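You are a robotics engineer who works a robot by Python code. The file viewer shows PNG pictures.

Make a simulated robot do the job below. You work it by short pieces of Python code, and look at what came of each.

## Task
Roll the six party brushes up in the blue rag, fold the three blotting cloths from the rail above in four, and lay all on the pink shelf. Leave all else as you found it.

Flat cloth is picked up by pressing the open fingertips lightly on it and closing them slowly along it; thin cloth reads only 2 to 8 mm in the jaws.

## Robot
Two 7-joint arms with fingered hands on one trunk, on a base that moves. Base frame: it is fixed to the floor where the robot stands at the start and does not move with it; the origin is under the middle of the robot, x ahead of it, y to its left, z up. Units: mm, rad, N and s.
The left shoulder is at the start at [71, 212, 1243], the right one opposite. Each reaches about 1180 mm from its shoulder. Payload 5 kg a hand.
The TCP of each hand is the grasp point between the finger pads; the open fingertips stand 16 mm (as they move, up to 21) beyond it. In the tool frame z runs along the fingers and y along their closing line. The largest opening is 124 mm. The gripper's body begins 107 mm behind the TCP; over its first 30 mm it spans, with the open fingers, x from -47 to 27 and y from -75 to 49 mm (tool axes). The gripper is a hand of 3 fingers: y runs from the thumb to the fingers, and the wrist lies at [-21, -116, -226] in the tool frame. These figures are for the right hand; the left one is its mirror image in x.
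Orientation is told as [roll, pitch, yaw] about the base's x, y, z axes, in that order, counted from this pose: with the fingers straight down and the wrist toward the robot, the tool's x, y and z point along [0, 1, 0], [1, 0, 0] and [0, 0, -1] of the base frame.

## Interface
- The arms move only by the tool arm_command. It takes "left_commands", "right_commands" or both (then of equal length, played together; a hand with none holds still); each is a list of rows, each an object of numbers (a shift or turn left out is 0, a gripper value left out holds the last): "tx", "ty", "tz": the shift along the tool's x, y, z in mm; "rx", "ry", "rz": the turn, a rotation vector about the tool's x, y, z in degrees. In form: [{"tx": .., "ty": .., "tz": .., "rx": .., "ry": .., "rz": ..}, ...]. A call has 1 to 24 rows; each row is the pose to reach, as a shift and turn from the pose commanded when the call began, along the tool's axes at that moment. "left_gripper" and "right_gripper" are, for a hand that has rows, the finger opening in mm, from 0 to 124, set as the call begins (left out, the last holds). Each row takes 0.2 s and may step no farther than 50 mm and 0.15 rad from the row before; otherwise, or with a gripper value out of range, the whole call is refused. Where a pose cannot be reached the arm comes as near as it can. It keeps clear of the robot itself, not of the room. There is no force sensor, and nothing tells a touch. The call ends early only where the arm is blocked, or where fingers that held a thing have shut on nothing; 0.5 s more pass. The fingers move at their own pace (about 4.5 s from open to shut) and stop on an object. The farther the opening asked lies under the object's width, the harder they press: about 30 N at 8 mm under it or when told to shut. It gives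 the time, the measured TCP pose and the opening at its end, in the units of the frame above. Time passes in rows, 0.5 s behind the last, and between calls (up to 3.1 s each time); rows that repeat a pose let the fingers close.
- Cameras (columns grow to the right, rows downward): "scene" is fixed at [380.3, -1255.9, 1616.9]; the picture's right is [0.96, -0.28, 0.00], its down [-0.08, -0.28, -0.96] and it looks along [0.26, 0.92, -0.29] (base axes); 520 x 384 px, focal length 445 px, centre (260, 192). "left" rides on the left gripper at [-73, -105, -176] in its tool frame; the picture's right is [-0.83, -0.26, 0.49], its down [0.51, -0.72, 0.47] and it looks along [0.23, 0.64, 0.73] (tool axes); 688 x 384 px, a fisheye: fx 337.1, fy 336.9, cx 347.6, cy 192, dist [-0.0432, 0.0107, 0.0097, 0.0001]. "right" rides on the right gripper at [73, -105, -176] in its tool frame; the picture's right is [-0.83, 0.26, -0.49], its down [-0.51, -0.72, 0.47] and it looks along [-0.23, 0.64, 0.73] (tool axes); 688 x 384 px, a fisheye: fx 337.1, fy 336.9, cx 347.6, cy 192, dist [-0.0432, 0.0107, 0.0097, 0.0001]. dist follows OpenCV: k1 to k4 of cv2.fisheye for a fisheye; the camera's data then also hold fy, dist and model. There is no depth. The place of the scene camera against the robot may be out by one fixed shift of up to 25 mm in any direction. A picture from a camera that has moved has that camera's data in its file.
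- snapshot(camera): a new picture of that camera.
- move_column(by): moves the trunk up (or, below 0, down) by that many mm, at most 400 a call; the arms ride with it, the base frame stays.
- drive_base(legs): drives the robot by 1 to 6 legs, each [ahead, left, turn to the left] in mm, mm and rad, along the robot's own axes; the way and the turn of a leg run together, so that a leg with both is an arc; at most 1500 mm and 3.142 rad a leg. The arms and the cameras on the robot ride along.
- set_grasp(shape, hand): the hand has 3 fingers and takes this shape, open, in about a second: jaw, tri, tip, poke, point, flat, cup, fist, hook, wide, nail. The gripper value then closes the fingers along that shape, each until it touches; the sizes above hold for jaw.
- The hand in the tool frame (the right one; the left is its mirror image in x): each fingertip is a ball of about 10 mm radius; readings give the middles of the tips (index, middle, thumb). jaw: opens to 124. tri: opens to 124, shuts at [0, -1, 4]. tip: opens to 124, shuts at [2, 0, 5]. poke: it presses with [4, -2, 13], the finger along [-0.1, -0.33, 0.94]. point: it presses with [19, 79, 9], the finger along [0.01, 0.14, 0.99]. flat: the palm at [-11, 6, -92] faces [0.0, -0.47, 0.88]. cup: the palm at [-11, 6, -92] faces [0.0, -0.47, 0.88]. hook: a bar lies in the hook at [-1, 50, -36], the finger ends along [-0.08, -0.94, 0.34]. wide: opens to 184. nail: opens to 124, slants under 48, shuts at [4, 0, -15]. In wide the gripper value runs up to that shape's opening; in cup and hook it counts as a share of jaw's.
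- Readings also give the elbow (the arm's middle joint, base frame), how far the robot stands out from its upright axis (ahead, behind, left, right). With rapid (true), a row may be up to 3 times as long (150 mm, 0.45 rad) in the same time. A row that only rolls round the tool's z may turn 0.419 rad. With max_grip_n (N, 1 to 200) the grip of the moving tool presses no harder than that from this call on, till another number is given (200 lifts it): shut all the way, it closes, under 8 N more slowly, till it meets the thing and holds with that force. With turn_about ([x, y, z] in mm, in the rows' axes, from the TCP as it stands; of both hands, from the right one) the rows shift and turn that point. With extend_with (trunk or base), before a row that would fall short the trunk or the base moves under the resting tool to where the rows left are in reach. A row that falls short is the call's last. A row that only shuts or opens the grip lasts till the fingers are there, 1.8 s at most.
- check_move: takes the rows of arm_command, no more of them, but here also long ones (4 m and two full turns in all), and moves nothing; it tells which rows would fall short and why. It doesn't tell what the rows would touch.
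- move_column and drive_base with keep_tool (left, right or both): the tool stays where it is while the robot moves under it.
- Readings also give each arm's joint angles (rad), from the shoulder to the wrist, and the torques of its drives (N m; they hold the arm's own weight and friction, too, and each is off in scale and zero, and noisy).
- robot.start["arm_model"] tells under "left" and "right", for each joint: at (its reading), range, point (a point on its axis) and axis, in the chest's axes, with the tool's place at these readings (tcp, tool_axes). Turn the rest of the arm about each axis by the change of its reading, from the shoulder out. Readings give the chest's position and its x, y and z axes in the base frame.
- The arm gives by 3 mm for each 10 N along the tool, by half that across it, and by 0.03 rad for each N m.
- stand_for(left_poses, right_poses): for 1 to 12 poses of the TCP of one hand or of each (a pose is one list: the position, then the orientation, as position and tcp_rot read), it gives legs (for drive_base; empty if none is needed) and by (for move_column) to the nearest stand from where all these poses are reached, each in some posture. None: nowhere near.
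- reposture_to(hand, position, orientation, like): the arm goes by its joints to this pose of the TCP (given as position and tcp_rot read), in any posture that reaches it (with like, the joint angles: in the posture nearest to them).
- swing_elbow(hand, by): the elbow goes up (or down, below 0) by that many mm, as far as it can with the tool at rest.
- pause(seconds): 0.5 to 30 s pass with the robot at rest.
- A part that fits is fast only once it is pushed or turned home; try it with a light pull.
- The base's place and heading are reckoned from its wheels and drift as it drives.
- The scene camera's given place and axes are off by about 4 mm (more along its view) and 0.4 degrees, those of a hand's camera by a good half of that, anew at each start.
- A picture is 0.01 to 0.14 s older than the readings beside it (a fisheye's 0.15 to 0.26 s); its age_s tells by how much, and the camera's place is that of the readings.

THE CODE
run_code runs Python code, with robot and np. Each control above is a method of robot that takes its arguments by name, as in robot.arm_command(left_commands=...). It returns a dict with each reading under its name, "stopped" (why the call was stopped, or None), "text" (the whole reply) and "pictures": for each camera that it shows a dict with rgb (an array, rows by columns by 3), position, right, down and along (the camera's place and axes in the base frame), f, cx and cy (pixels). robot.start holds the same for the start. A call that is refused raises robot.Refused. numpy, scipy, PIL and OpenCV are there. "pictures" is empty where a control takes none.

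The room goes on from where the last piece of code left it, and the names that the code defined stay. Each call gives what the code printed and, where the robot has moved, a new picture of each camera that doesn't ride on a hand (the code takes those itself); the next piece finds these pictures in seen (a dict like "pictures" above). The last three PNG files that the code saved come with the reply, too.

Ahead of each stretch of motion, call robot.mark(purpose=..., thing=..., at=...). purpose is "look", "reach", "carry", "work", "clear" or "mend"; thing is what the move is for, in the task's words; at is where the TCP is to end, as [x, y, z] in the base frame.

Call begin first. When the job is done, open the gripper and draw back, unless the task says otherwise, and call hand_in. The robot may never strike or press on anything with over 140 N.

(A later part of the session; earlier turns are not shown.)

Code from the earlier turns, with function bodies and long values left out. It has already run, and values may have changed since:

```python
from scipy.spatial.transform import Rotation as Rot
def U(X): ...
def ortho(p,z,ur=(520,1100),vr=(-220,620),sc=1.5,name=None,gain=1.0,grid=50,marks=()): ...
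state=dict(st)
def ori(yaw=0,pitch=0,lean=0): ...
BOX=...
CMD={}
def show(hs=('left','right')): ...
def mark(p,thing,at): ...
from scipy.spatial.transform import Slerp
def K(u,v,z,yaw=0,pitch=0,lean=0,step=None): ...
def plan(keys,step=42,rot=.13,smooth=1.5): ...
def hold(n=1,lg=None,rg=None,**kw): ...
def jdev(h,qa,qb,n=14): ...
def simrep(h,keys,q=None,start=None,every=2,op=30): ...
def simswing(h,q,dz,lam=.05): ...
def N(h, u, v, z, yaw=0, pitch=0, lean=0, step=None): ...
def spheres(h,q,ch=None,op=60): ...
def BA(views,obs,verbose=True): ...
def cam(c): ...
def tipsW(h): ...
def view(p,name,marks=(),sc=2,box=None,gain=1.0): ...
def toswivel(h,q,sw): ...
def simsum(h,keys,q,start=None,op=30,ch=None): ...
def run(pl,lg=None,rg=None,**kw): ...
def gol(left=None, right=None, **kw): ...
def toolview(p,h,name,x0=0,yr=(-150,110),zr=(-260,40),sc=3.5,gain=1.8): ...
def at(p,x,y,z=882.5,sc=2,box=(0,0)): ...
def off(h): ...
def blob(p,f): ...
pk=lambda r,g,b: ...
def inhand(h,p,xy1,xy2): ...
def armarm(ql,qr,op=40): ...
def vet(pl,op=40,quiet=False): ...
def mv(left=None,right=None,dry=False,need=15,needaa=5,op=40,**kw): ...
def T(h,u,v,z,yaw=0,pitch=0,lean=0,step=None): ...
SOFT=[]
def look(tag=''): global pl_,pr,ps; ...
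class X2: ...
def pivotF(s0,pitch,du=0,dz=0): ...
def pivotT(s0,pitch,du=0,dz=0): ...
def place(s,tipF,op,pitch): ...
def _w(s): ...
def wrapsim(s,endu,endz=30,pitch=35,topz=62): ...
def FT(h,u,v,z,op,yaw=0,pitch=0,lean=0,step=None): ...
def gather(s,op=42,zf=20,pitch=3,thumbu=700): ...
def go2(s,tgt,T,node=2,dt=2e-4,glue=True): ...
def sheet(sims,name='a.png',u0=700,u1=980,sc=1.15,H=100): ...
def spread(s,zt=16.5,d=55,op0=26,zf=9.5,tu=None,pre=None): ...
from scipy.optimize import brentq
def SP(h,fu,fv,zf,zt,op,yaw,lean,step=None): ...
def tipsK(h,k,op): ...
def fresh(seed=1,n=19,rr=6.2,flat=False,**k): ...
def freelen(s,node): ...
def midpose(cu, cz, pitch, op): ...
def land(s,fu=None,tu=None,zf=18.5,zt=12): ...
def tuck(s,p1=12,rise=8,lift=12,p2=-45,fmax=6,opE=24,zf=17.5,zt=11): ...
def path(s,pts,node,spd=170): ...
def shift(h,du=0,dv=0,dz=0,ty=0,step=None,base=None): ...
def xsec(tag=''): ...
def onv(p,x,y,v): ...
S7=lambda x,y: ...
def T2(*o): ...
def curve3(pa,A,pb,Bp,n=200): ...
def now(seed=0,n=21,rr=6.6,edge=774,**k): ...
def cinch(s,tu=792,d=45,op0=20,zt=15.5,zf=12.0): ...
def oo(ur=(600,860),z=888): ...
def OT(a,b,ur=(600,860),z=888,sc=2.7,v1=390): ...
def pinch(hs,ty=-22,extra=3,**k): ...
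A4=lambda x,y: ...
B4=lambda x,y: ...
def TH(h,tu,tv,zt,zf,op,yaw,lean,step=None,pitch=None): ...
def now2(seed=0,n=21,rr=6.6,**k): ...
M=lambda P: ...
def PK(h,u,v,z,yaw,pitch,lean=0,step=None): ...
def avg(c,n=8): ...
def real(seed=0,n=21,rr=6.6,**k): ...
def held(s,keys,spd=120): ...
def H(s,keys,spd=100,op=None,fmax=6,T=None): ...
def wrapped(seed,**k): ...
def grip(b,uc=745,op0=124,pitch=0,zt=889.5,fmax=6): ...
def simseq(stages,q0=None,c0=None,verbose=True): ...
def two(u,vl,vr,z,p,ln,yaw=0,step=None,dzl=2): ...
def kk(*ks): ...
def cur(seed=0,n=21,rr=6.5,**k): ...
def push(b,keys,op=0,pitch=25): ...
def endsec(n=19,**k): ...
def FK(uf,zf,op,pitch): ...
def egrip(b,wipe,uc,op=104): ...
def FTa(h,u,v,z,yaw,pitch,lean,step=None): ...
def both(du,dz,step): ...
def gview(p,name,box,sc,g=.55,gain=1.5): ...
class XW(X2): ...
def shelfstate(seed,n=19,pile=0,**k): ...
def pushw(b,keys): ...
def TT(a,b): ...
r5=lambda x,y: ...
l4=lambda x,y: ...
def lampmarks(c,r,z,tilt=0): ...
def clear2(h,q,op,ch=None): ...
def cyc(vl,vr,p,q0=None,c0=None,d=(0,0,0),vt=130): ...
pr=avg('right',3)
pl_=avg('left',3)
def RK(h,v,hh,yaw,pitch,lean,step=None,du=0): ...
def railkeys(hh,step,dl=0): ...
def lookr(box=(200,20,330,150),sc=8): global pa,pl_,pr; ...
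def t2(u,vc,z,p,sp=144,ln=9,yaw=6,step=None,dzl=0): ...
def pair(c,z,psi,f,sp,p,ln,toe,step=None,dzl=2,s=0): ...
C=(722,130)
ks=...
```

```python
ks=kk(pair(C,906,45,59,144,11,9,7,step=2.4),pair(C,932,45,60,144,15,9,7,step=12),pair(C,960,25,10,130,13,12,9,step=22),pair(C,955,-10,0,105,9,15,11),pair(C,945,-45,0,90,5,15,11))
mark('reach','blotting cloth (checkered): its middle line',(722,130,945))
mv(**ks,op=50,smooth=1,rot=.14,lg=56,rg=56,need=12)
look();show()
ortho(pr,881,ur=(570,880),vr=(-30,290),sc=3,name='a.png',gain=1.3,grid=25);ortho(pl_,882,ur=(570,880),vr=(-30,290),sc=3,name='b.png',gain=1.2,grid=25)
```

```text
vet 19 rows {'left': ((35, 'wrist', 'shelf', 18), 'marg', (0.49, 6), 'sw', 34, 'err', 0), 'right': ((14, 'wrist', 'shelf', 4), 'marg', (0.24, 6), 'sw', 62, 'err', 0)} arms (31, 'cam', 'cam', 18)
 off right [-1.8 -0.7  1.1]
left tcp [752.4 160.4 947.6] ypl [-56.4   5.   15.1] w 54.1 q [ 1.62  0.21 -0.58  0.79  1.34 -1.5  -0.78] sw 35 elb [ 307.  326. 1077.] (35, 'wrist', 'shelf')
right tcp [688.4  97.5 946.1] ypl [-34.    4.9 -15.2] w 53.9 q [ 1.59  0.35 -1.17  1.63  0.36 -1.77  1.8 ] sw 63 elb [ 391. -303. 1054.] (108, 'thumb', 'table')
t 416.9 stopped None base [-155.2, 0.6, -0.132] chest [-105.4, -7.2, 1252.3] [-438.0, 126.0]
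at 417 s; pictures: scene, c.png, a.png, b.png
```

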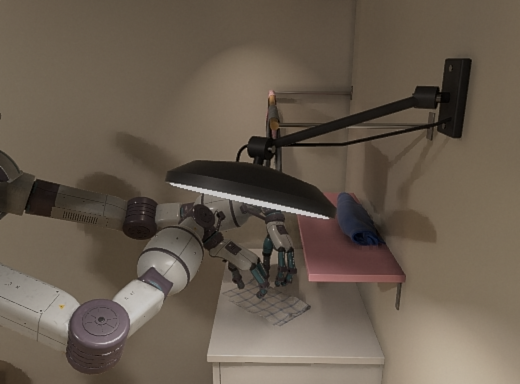

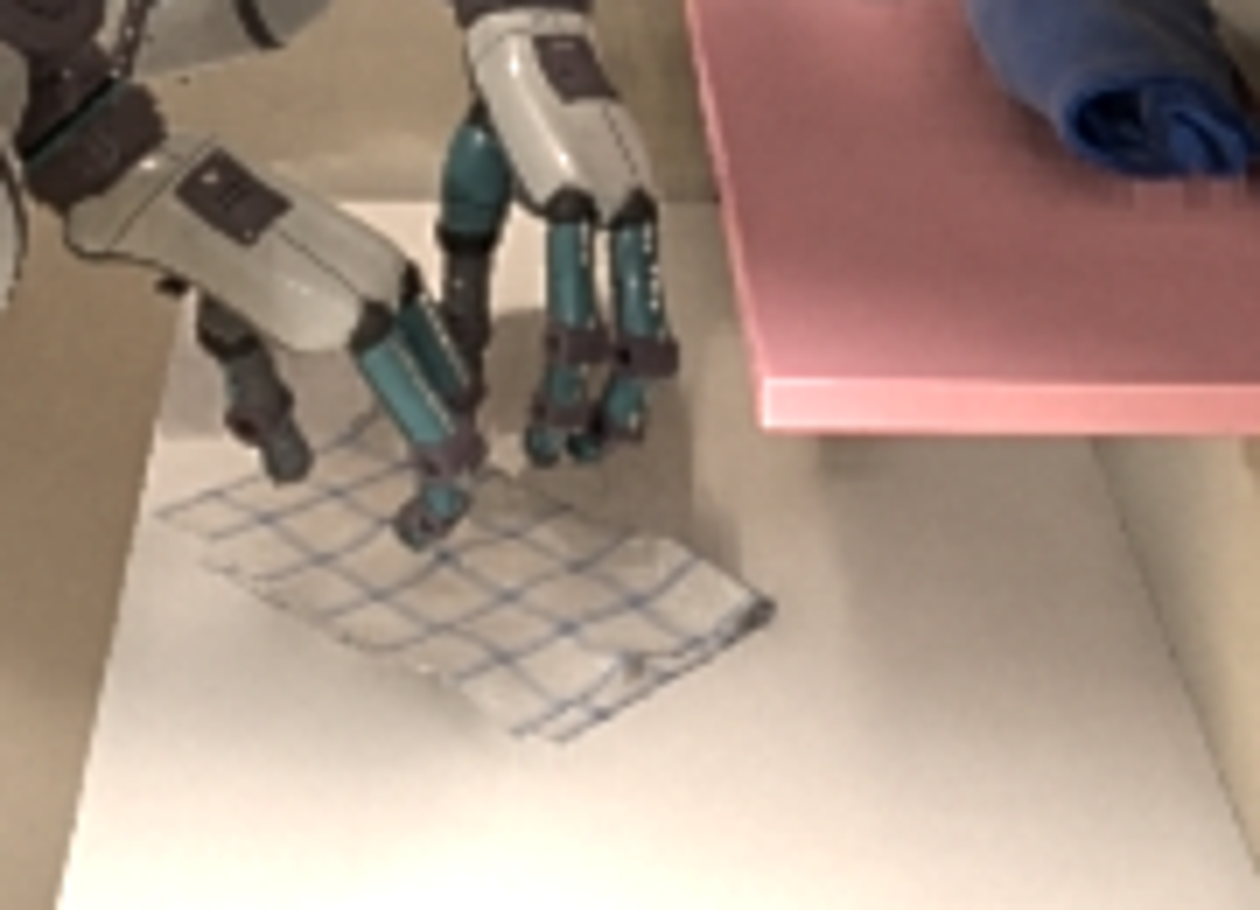

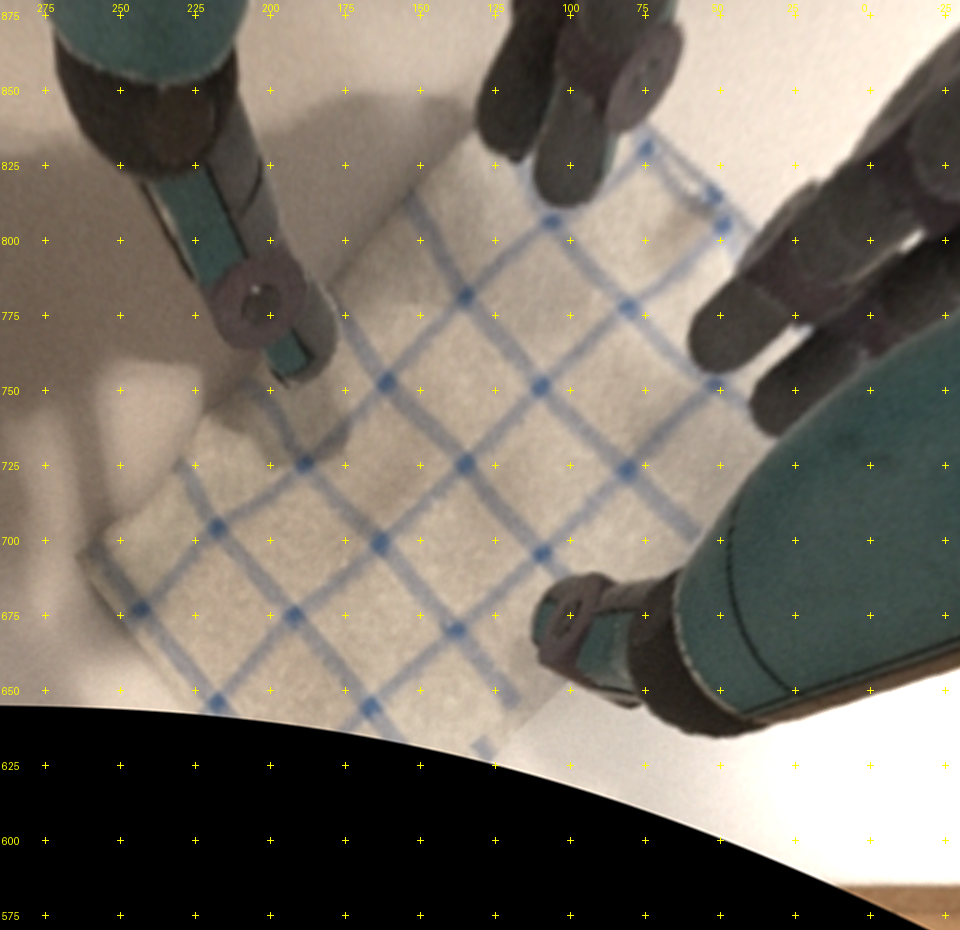

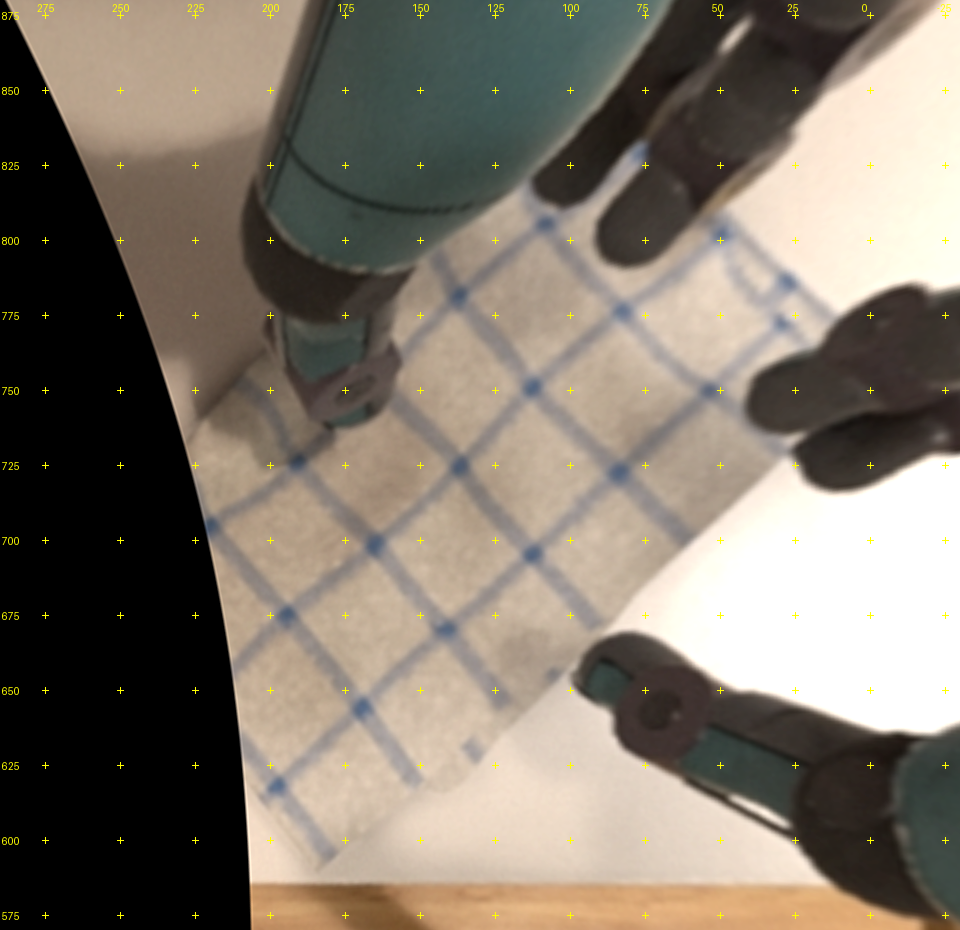

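```python
def flatpair(c,psi,sp,op,zr,zl,ln=15,toe=8,step=None,dz=0,pmax=11):
    """both hands: thumb and lower finger at the same height"""
    out=[]
    t=np.array([0,-op/2-10.3,3.2]);f=np.array([-16,op/2+9.7,4.7])
    p=min(pmax,brentq(lambda p:(ori(0,p,-ln)@(t-f))[2],-10,40));zt=(ori(0,p,-ln)@f)[2]
    l,r=pair(c,zr-zt+dz,psi,0,sp,p,ln,toe,step,dzl=zl-zr);return l,r
C2=(727,133);PS=-50;ZR,ZL=889.5,891.5
mark('reach','blotting cloth (checkered): its middle line',(727,133,897))
mv(**kk(flatpair(C2,PS,88,48,ZR,ZL,dz=14,step=16),flatpair(C2,PS,88,48,ZR,ZL,step=6)),op=48,smooth=.8,lg=48,rg=48)
print(tipsW('left').round(1),tipsW('right').round(1),[U(np.array(state[h+'_position'])-CMD[h][0]).round(1) for h in('left','right')])
look()
```

```text
vet 6 rows {'left': ((30, 'wrist', 'shelf', 2), 'marg', (0.52, 6), 'sw', 35, 'err', 0), 'right': ((93, 'palm', 'table', 5), 'marg', (0.2, 6), 'sw', 62, 'err', 0)} arms (11, 'fore', 'cam', 3)
 off right [-2.  -0.4  1.7]
[[769.  126.7 898.6]
 [788.6 138.5 893.7]
 [740.9 189.9 892.6]] [[723.   89.3 896.9]
 [707.6  71.4 891. ]
 [667.6 127.7 891.7]] [array([-1.3, -0.6,  1.4]), array([-2. , -0.4,  1.7])]
at 418 s; pictures: scene, a.png, b.png, c.png
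```

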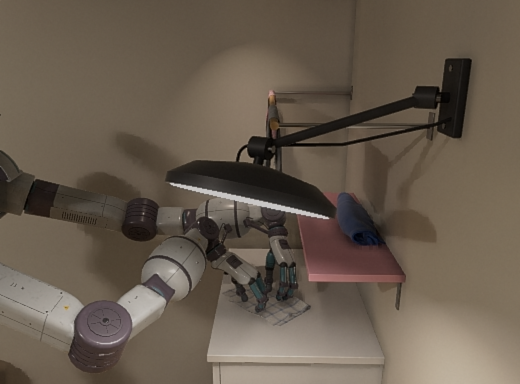

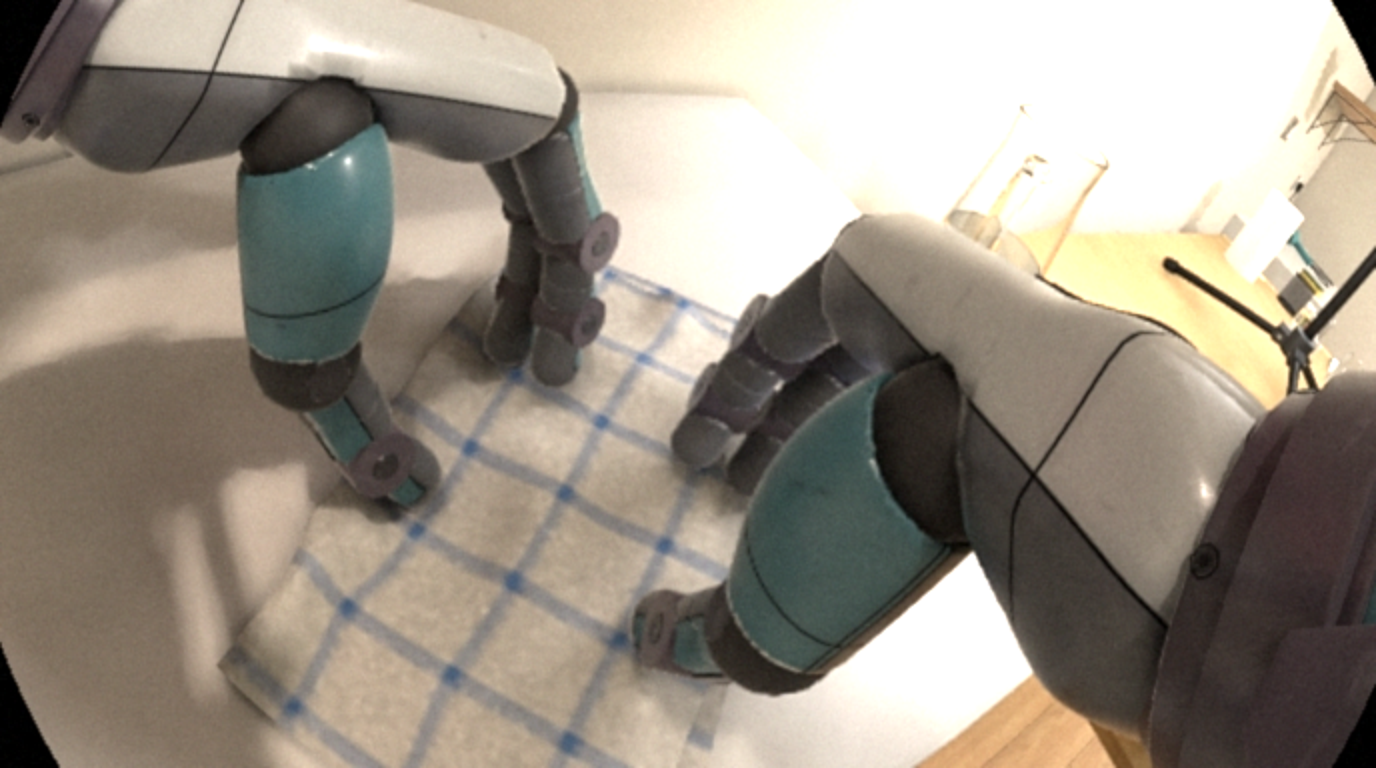

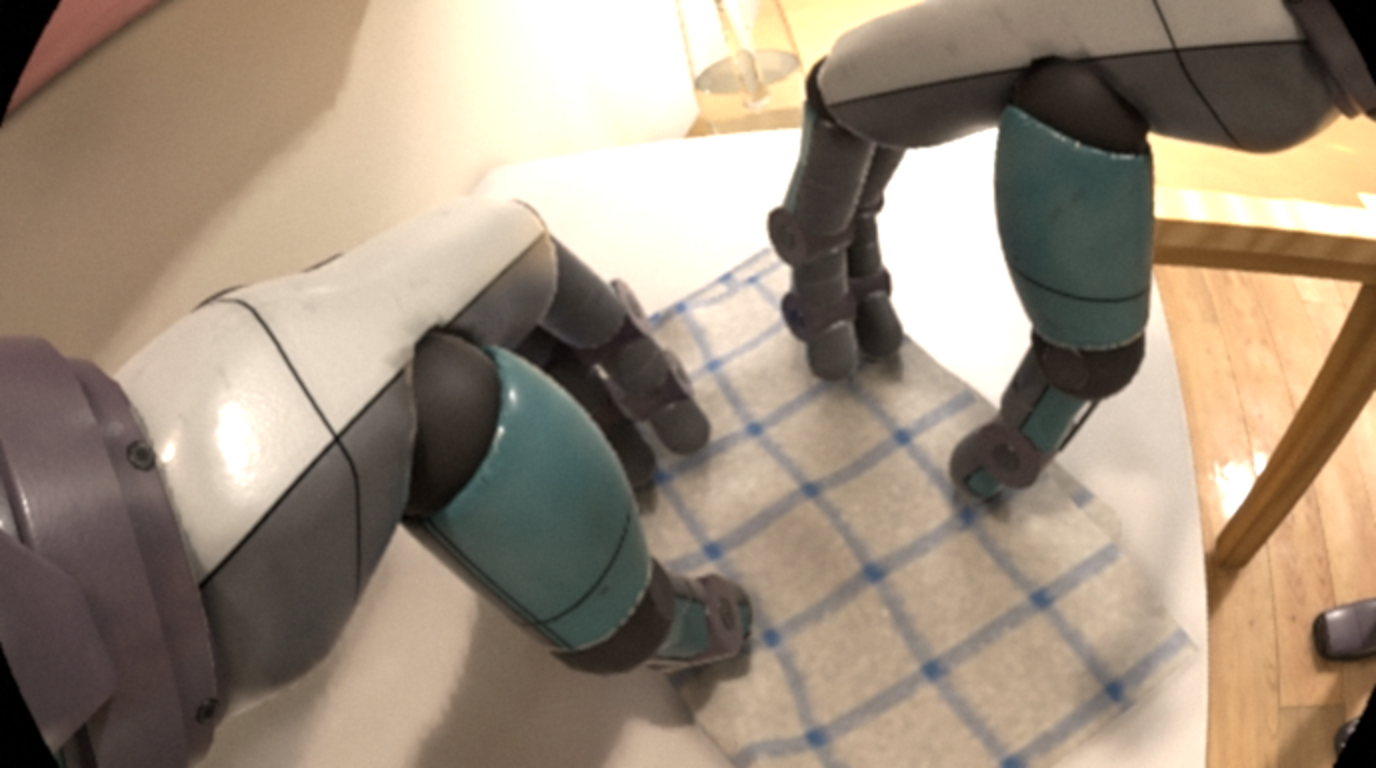

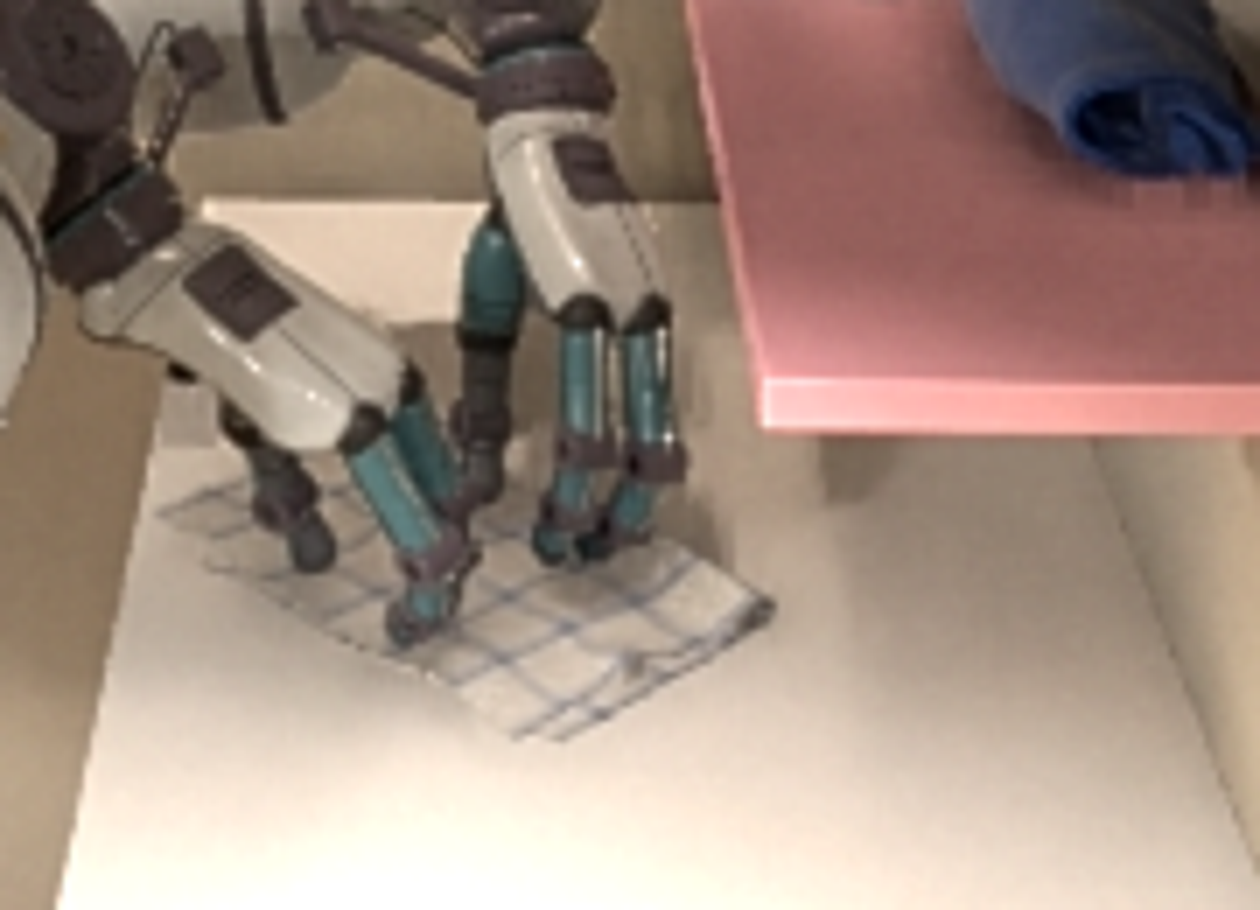

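```python
def offs(): return [U(np.array(state[h+'_position'])-CMD[h][0]).round(1) for h in('left','right')]
tk=[k for k in state if 'torq' in k];t_a={k:np.array(state[k]) for k in tk}
run(plan(kk(flatpair(C2,PS,88,48,ZR,ZL,dz=-2.5,step=6)),smooth=.1))
print(offs(),tipsW('left')[:,2].round(1),tipsW('right')[:,2].round(1));print({k:(np.array(state[k])-t_a[k]).round(1) for k in tk})
```

```text
off left [-1.9 -0.7  3.1]
 off right [-2.4 -0.5  4.3]
[array([-1.9, -0.7,  3.1]), array([-2.4, -0.5,  4.3])] [897.8 892.9 891.5] [897.  891.1 890.2]
{'left_joint torques': array([-1. , -0.5, -1.1, -1.3, -0.2, -0.2, -0.1]), 'right_joint torques': array([-3.4,  0.2, -0.9, -0.8,  0.6, -0.1,  0. ])}
at 419 s; pictures: scene
```

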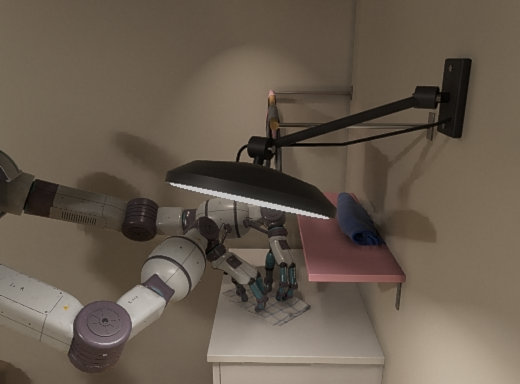

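```python
def timed(keylist,rows):
    """keylist: list of (left,right) keys, each reached after the given number of rows"""
    out={'left':[],'right':[]}
    for j,h in enumerate(('left','right')):
        p0,R0_=CMD[h][:2]
        for k,n in zip(keylist,rows):
            p1,R1=k[j][:2];sl=Slerp([0,1],Rot.from_matrix([R0_,R1]))
            for i in range(1,n+1): out[h].append((p0+(p1-p0)*i/n,sl(i/n).as_matrix()))
            p0,R0_=p1,R1
    return out
pl=timed([flatpair(C2,PS,88,28,ZR,ZL,dz=-2),flatpair(C2,PS,88,10,ZR,ZL,dz=-1.5),flatpair(C2,PS,88,8,ZR,ZL,dz=0)],[4,3,3]);vet(pl,30)
run(pl,lg=0,rg=0,max_grip_n=15)
print(state['left_fingertips'],state['right_fingertips'],state['left_grip_width'],state['right_grip_width'])
mark('work','blotting cloth (checkered): second fold',(700,135,1030))
mv(**kk(pair(C2,915,PS,0,90,11,15,9,step=7),pair((722,133),945,PS,0,90,13,15,10,step=14)),op=10,smooth=.8,need=12)
look();print(state['left_fingertips'],state['right_fingertips'])
```

```text
vet 10 rows {'left': ((32, 'wrist', 'shelf', 0), 'marg', (0.55, 6), 'sw', 32, 'err', 0), 'right': ((91, 'palm', 'table', 0), 'marg', (0.19, 6), 'sw', 65, 'err', 0)} arms (11, 'fore', 'cam', 0)
 off left [-1.9 -1.2  2.2]
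 off right [-2.  -0.2  2.2]
[[-8.4, 8.3, 6.2], [15.9, 4.3, 5.7], [0.8, -12.5, 5.1]] [[9.8, 4.0, 5.1], [-16.5, 7.3, 5.1], [1.1, -15.0, 2.9]] 0.0 0.0
 vet 6 rows {'left': ((39, 'wrist', 'shelf', 3), 'marg', (0.52, 6), 'sw', 31, 'err', 0), 'right': ((97, 'palm', 'table', 0), 'marg', (0.14, 6), 'sw', 66, 'err', 0)} arms (14, 'fore', 'cam', 0)
 off left [-1.6 -0.7  1. ]
 off right [-1.7 -0.   1. ]
[[-9.0, -1.0, 4.0], [15.7, 1.4, 4.2], [1.1, -11.1, 4.4]] [[9.8, 4.0, 5.1], [-16.5, 7.3, 5.1], [1.1, -15.0, 2.9]]
at 423 s; pictures: scene, a.png, b.png, c.png
```

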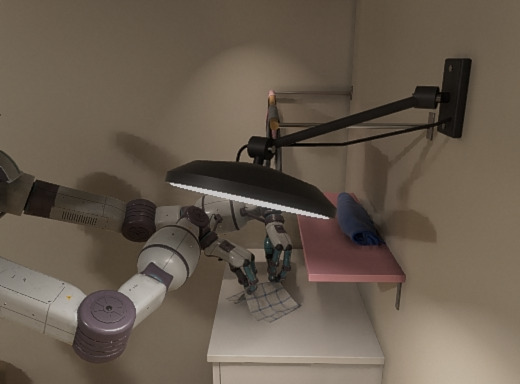

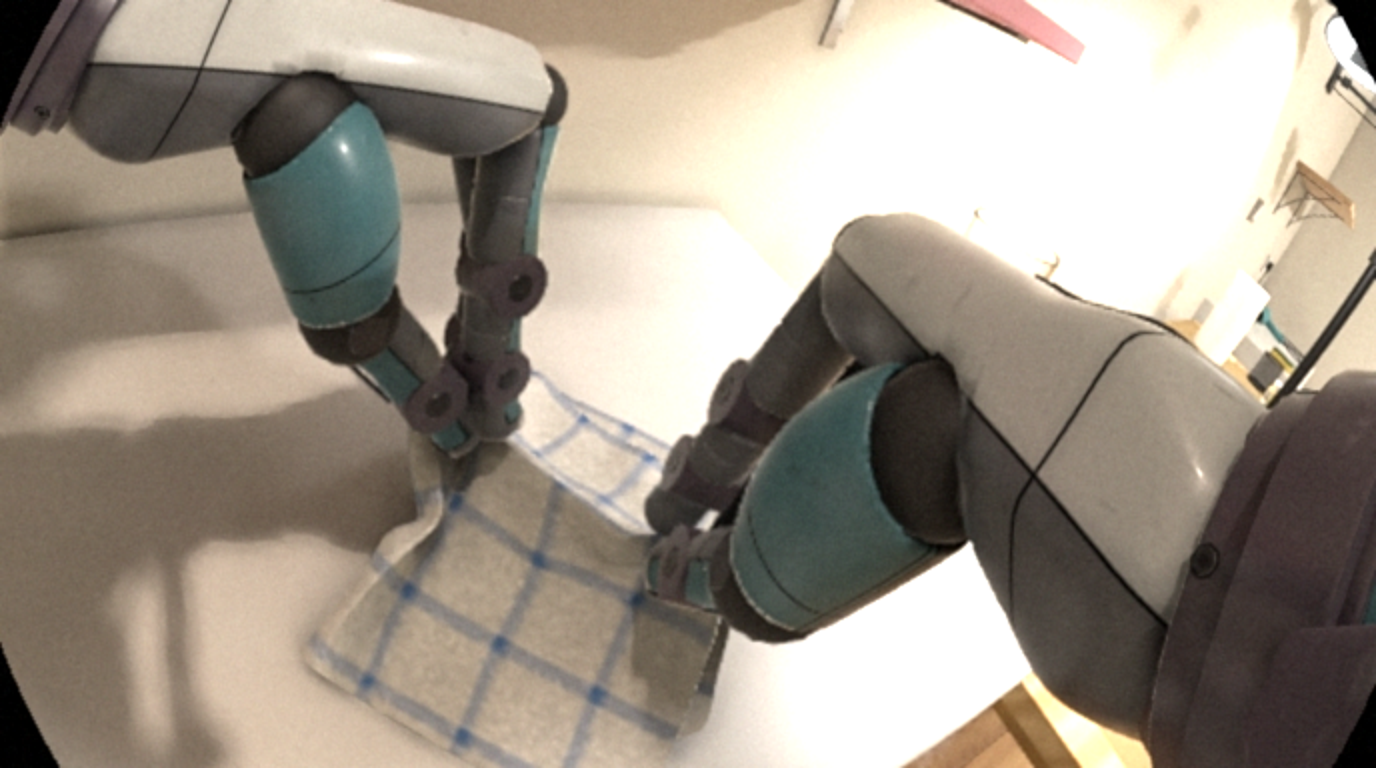

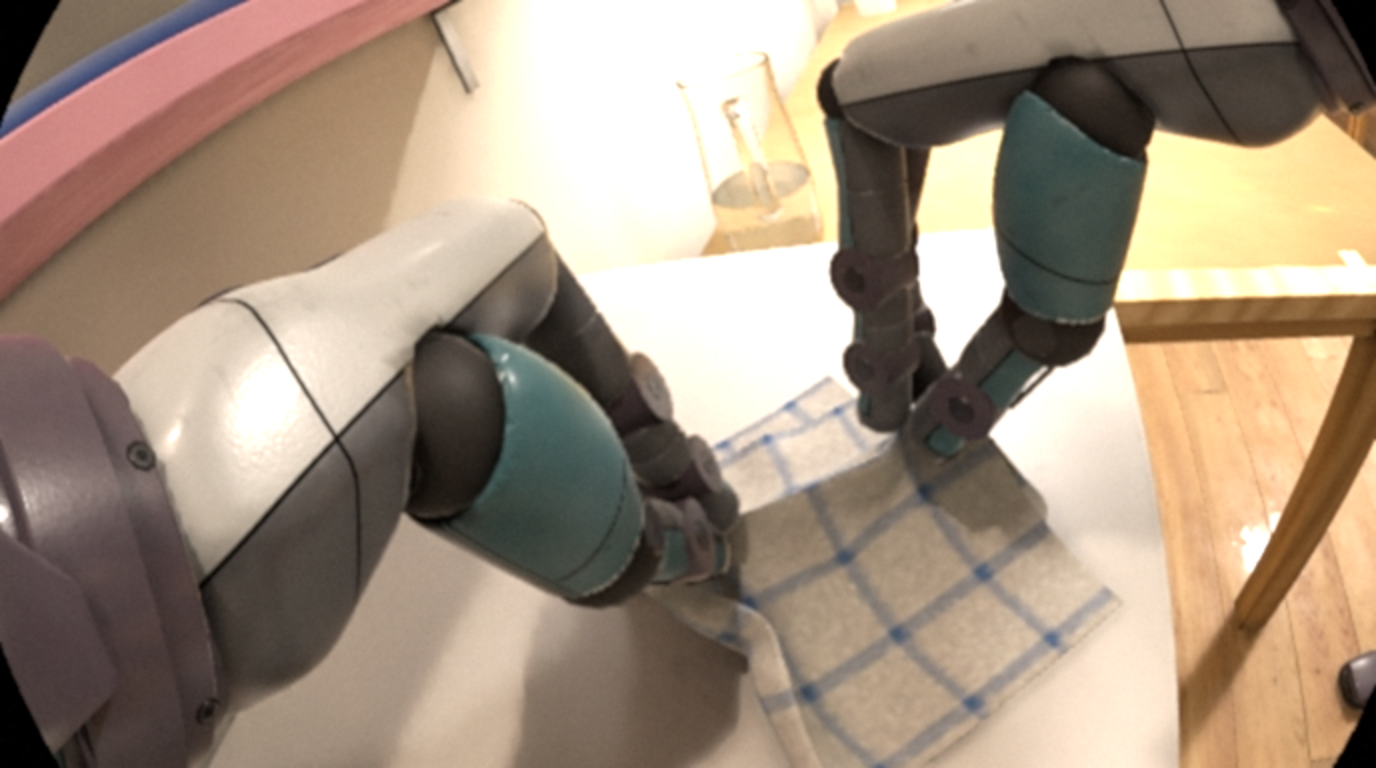

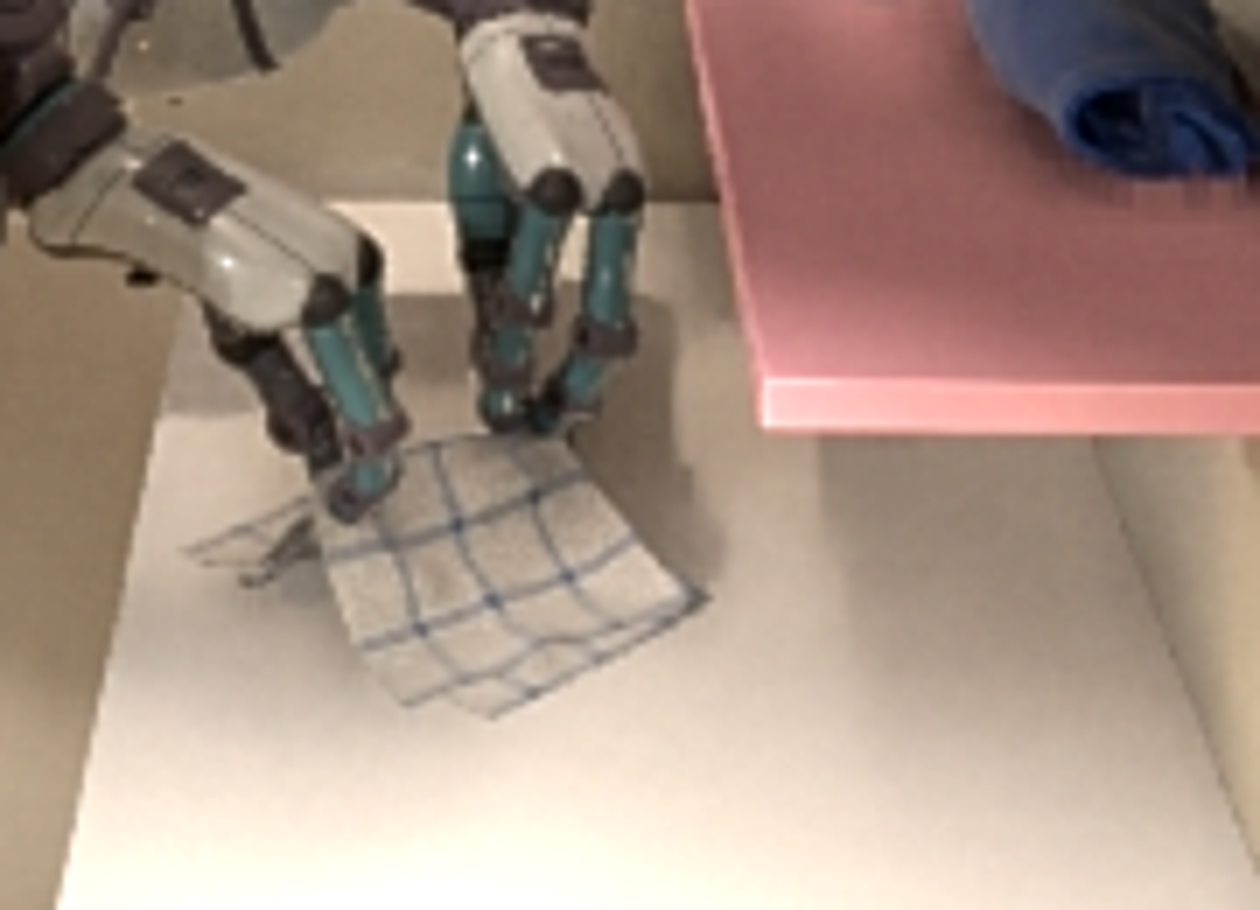

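```python
pr=avg('right',5);pl_=avg('left',5)
view(pr,'a.png',sc=6,box=(140,150,370,330),gain=1.5);view(pl_,'b.png',sc=6,box=(300,180,540,360),gain=1.4);view(avg('scene',10),'c.png',sc=14,box=(222,265,308,328),gain=2)
for a,b in [((457,502),(749,602)),((538,559),(846,556)),((637,599),(924,495)),((555,487),(812,490))]: print(TT(a,b))
print(tipsW('left').round(0),tipsW('right').round(0))
```

```text
(array([744., 165., 902.]), array([0.3, 0.3]))
(array([713., 143., 902.]), array([0.6, 0.6]))
(array([686., 114., 903.]), array([1.1, 1.1]))
(array([720., 139., 935.]), array([0.3, 0.3]))
[[746. 157. 946.]
 [769. 166. 940.]
 [750. 170. 941.]] [[696. 109. 945.]
 [684.  87. 939.]
 [676. 114. 940.]]
at 423 s; pictures: a.png, b.png, c.png
```

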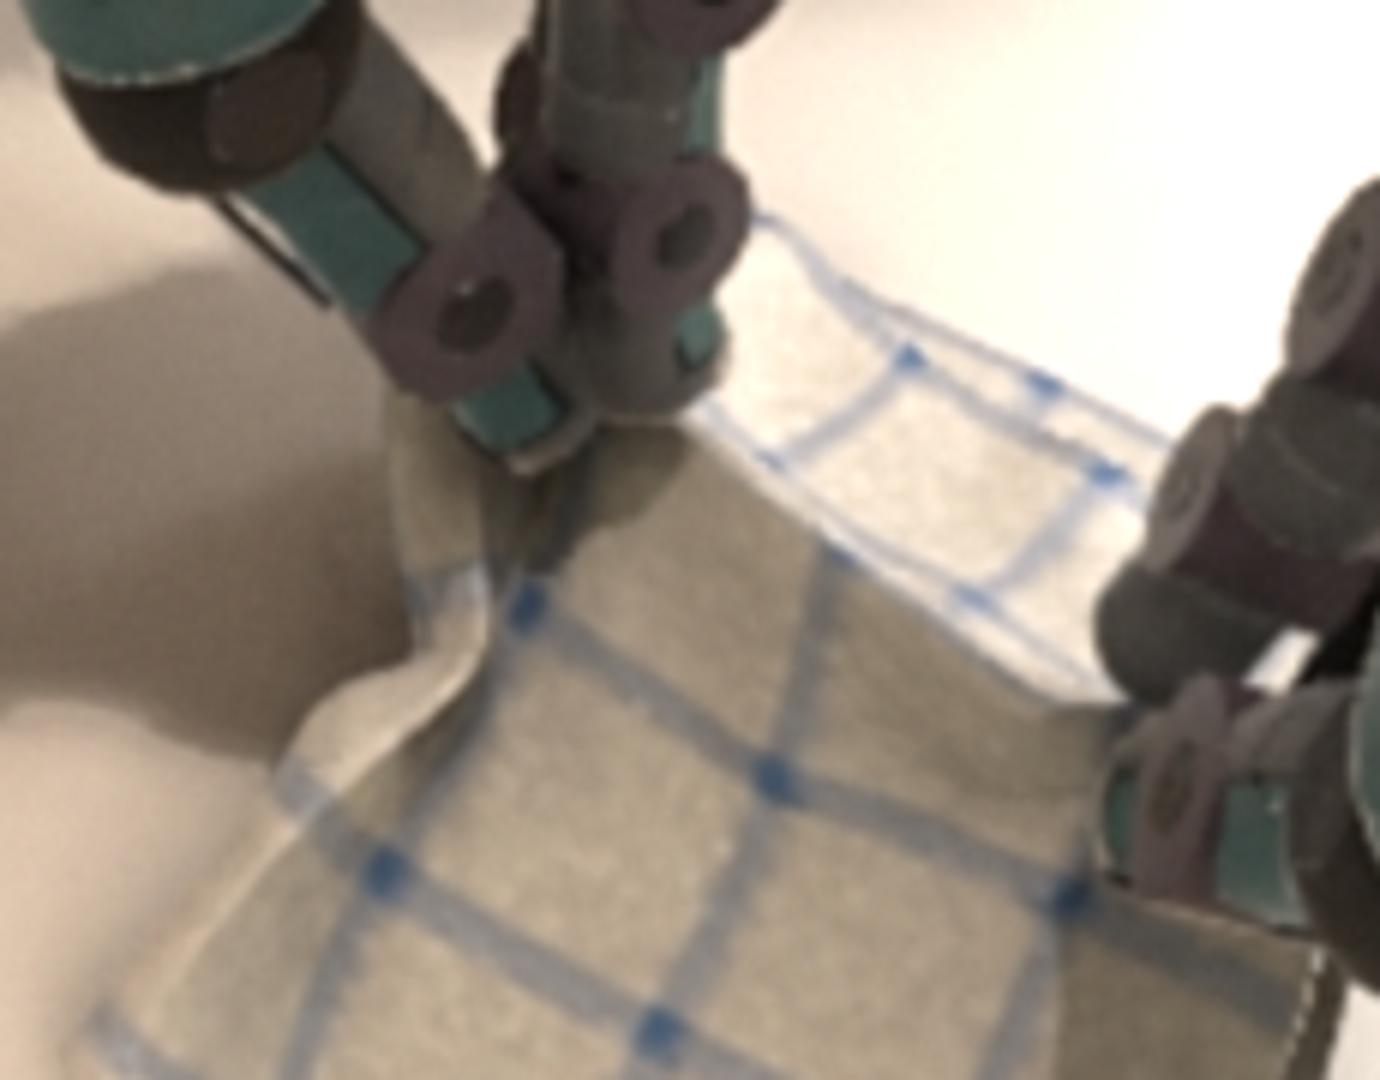

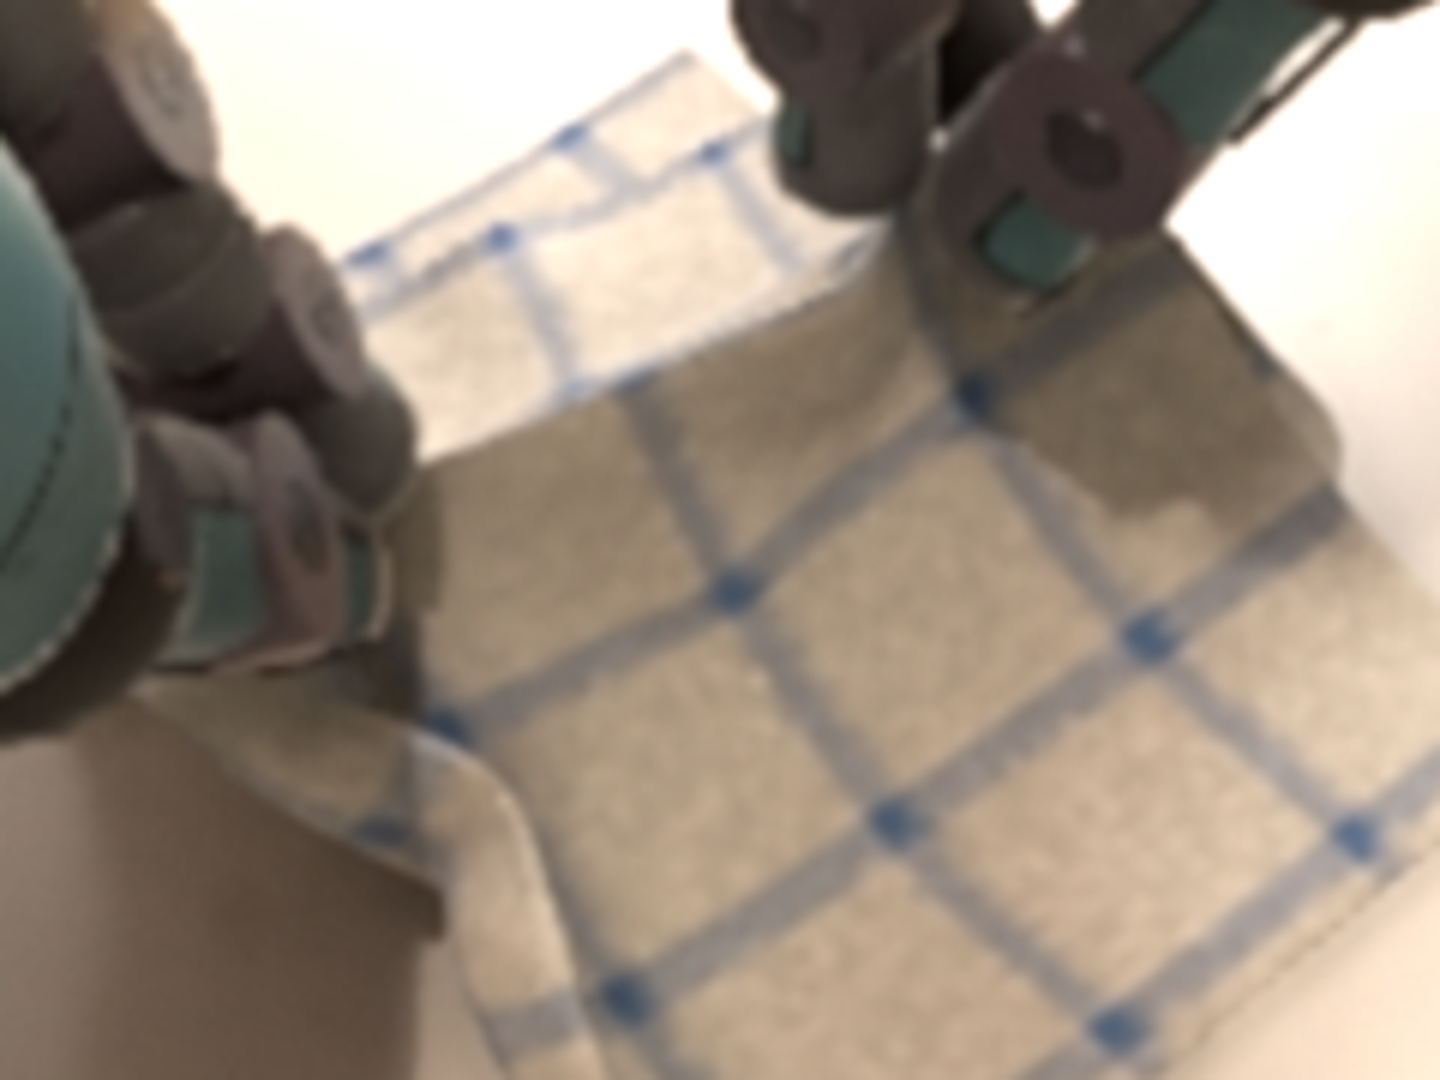

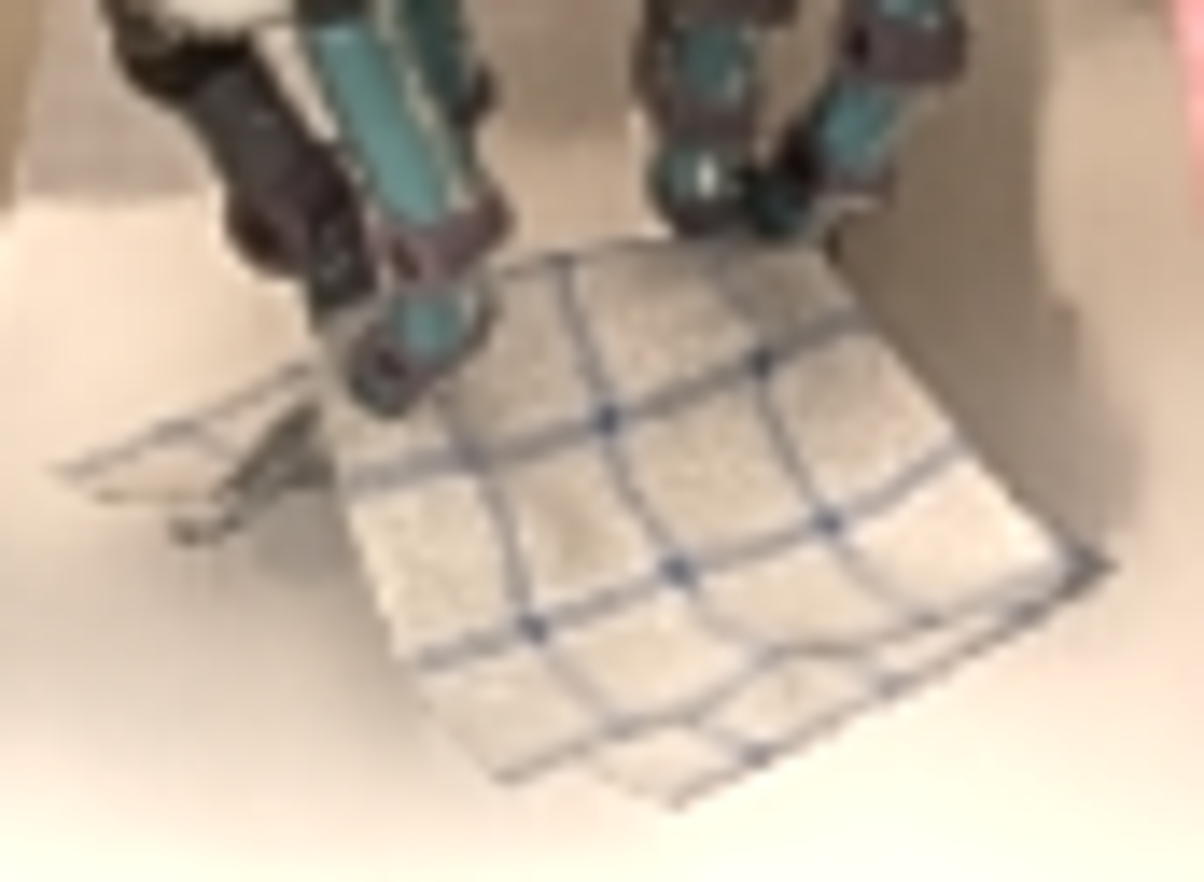

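```python
ks=kk(pair((712,135),985,PS,0,90,17,15,10,step=14),pair((700,138),1030,-45,0,90,22,15,10,step=16),pair((690,150),1065,-25,0,90,27,15,10,step=20))
mv(**ks,op=10,smooth=1,need=12,rot=.09)
lookr((190,190,370,350),7);print(state['left_fingertips'],state['right_fingertips'])
```

```text
vet 11 rows {'left': ((29, 'palm', 'shelf', 3), 'marg', (0.5, 6), 'sw', 28, 'err', 0), 'right': ((138, 'knuckle', 'shelf', 10), 'marg', (0.06, 6), 'sw', 74, 'err', 0)} arms (22, 'fore', 'cam', 0)
 off right [-1.7  0.4  0.6]
[[-9.0, -1.0, 4.0], [15.2, 0.6, 4.4], [1.0, -10.9, 4.7]] [[9.8, 4.0, 5.1], [-16.0, 5.9, 4.6], [1.0, -14.1, 3.8]]
at 427 s; pictures: scene, a.png, b.png, c.png
```

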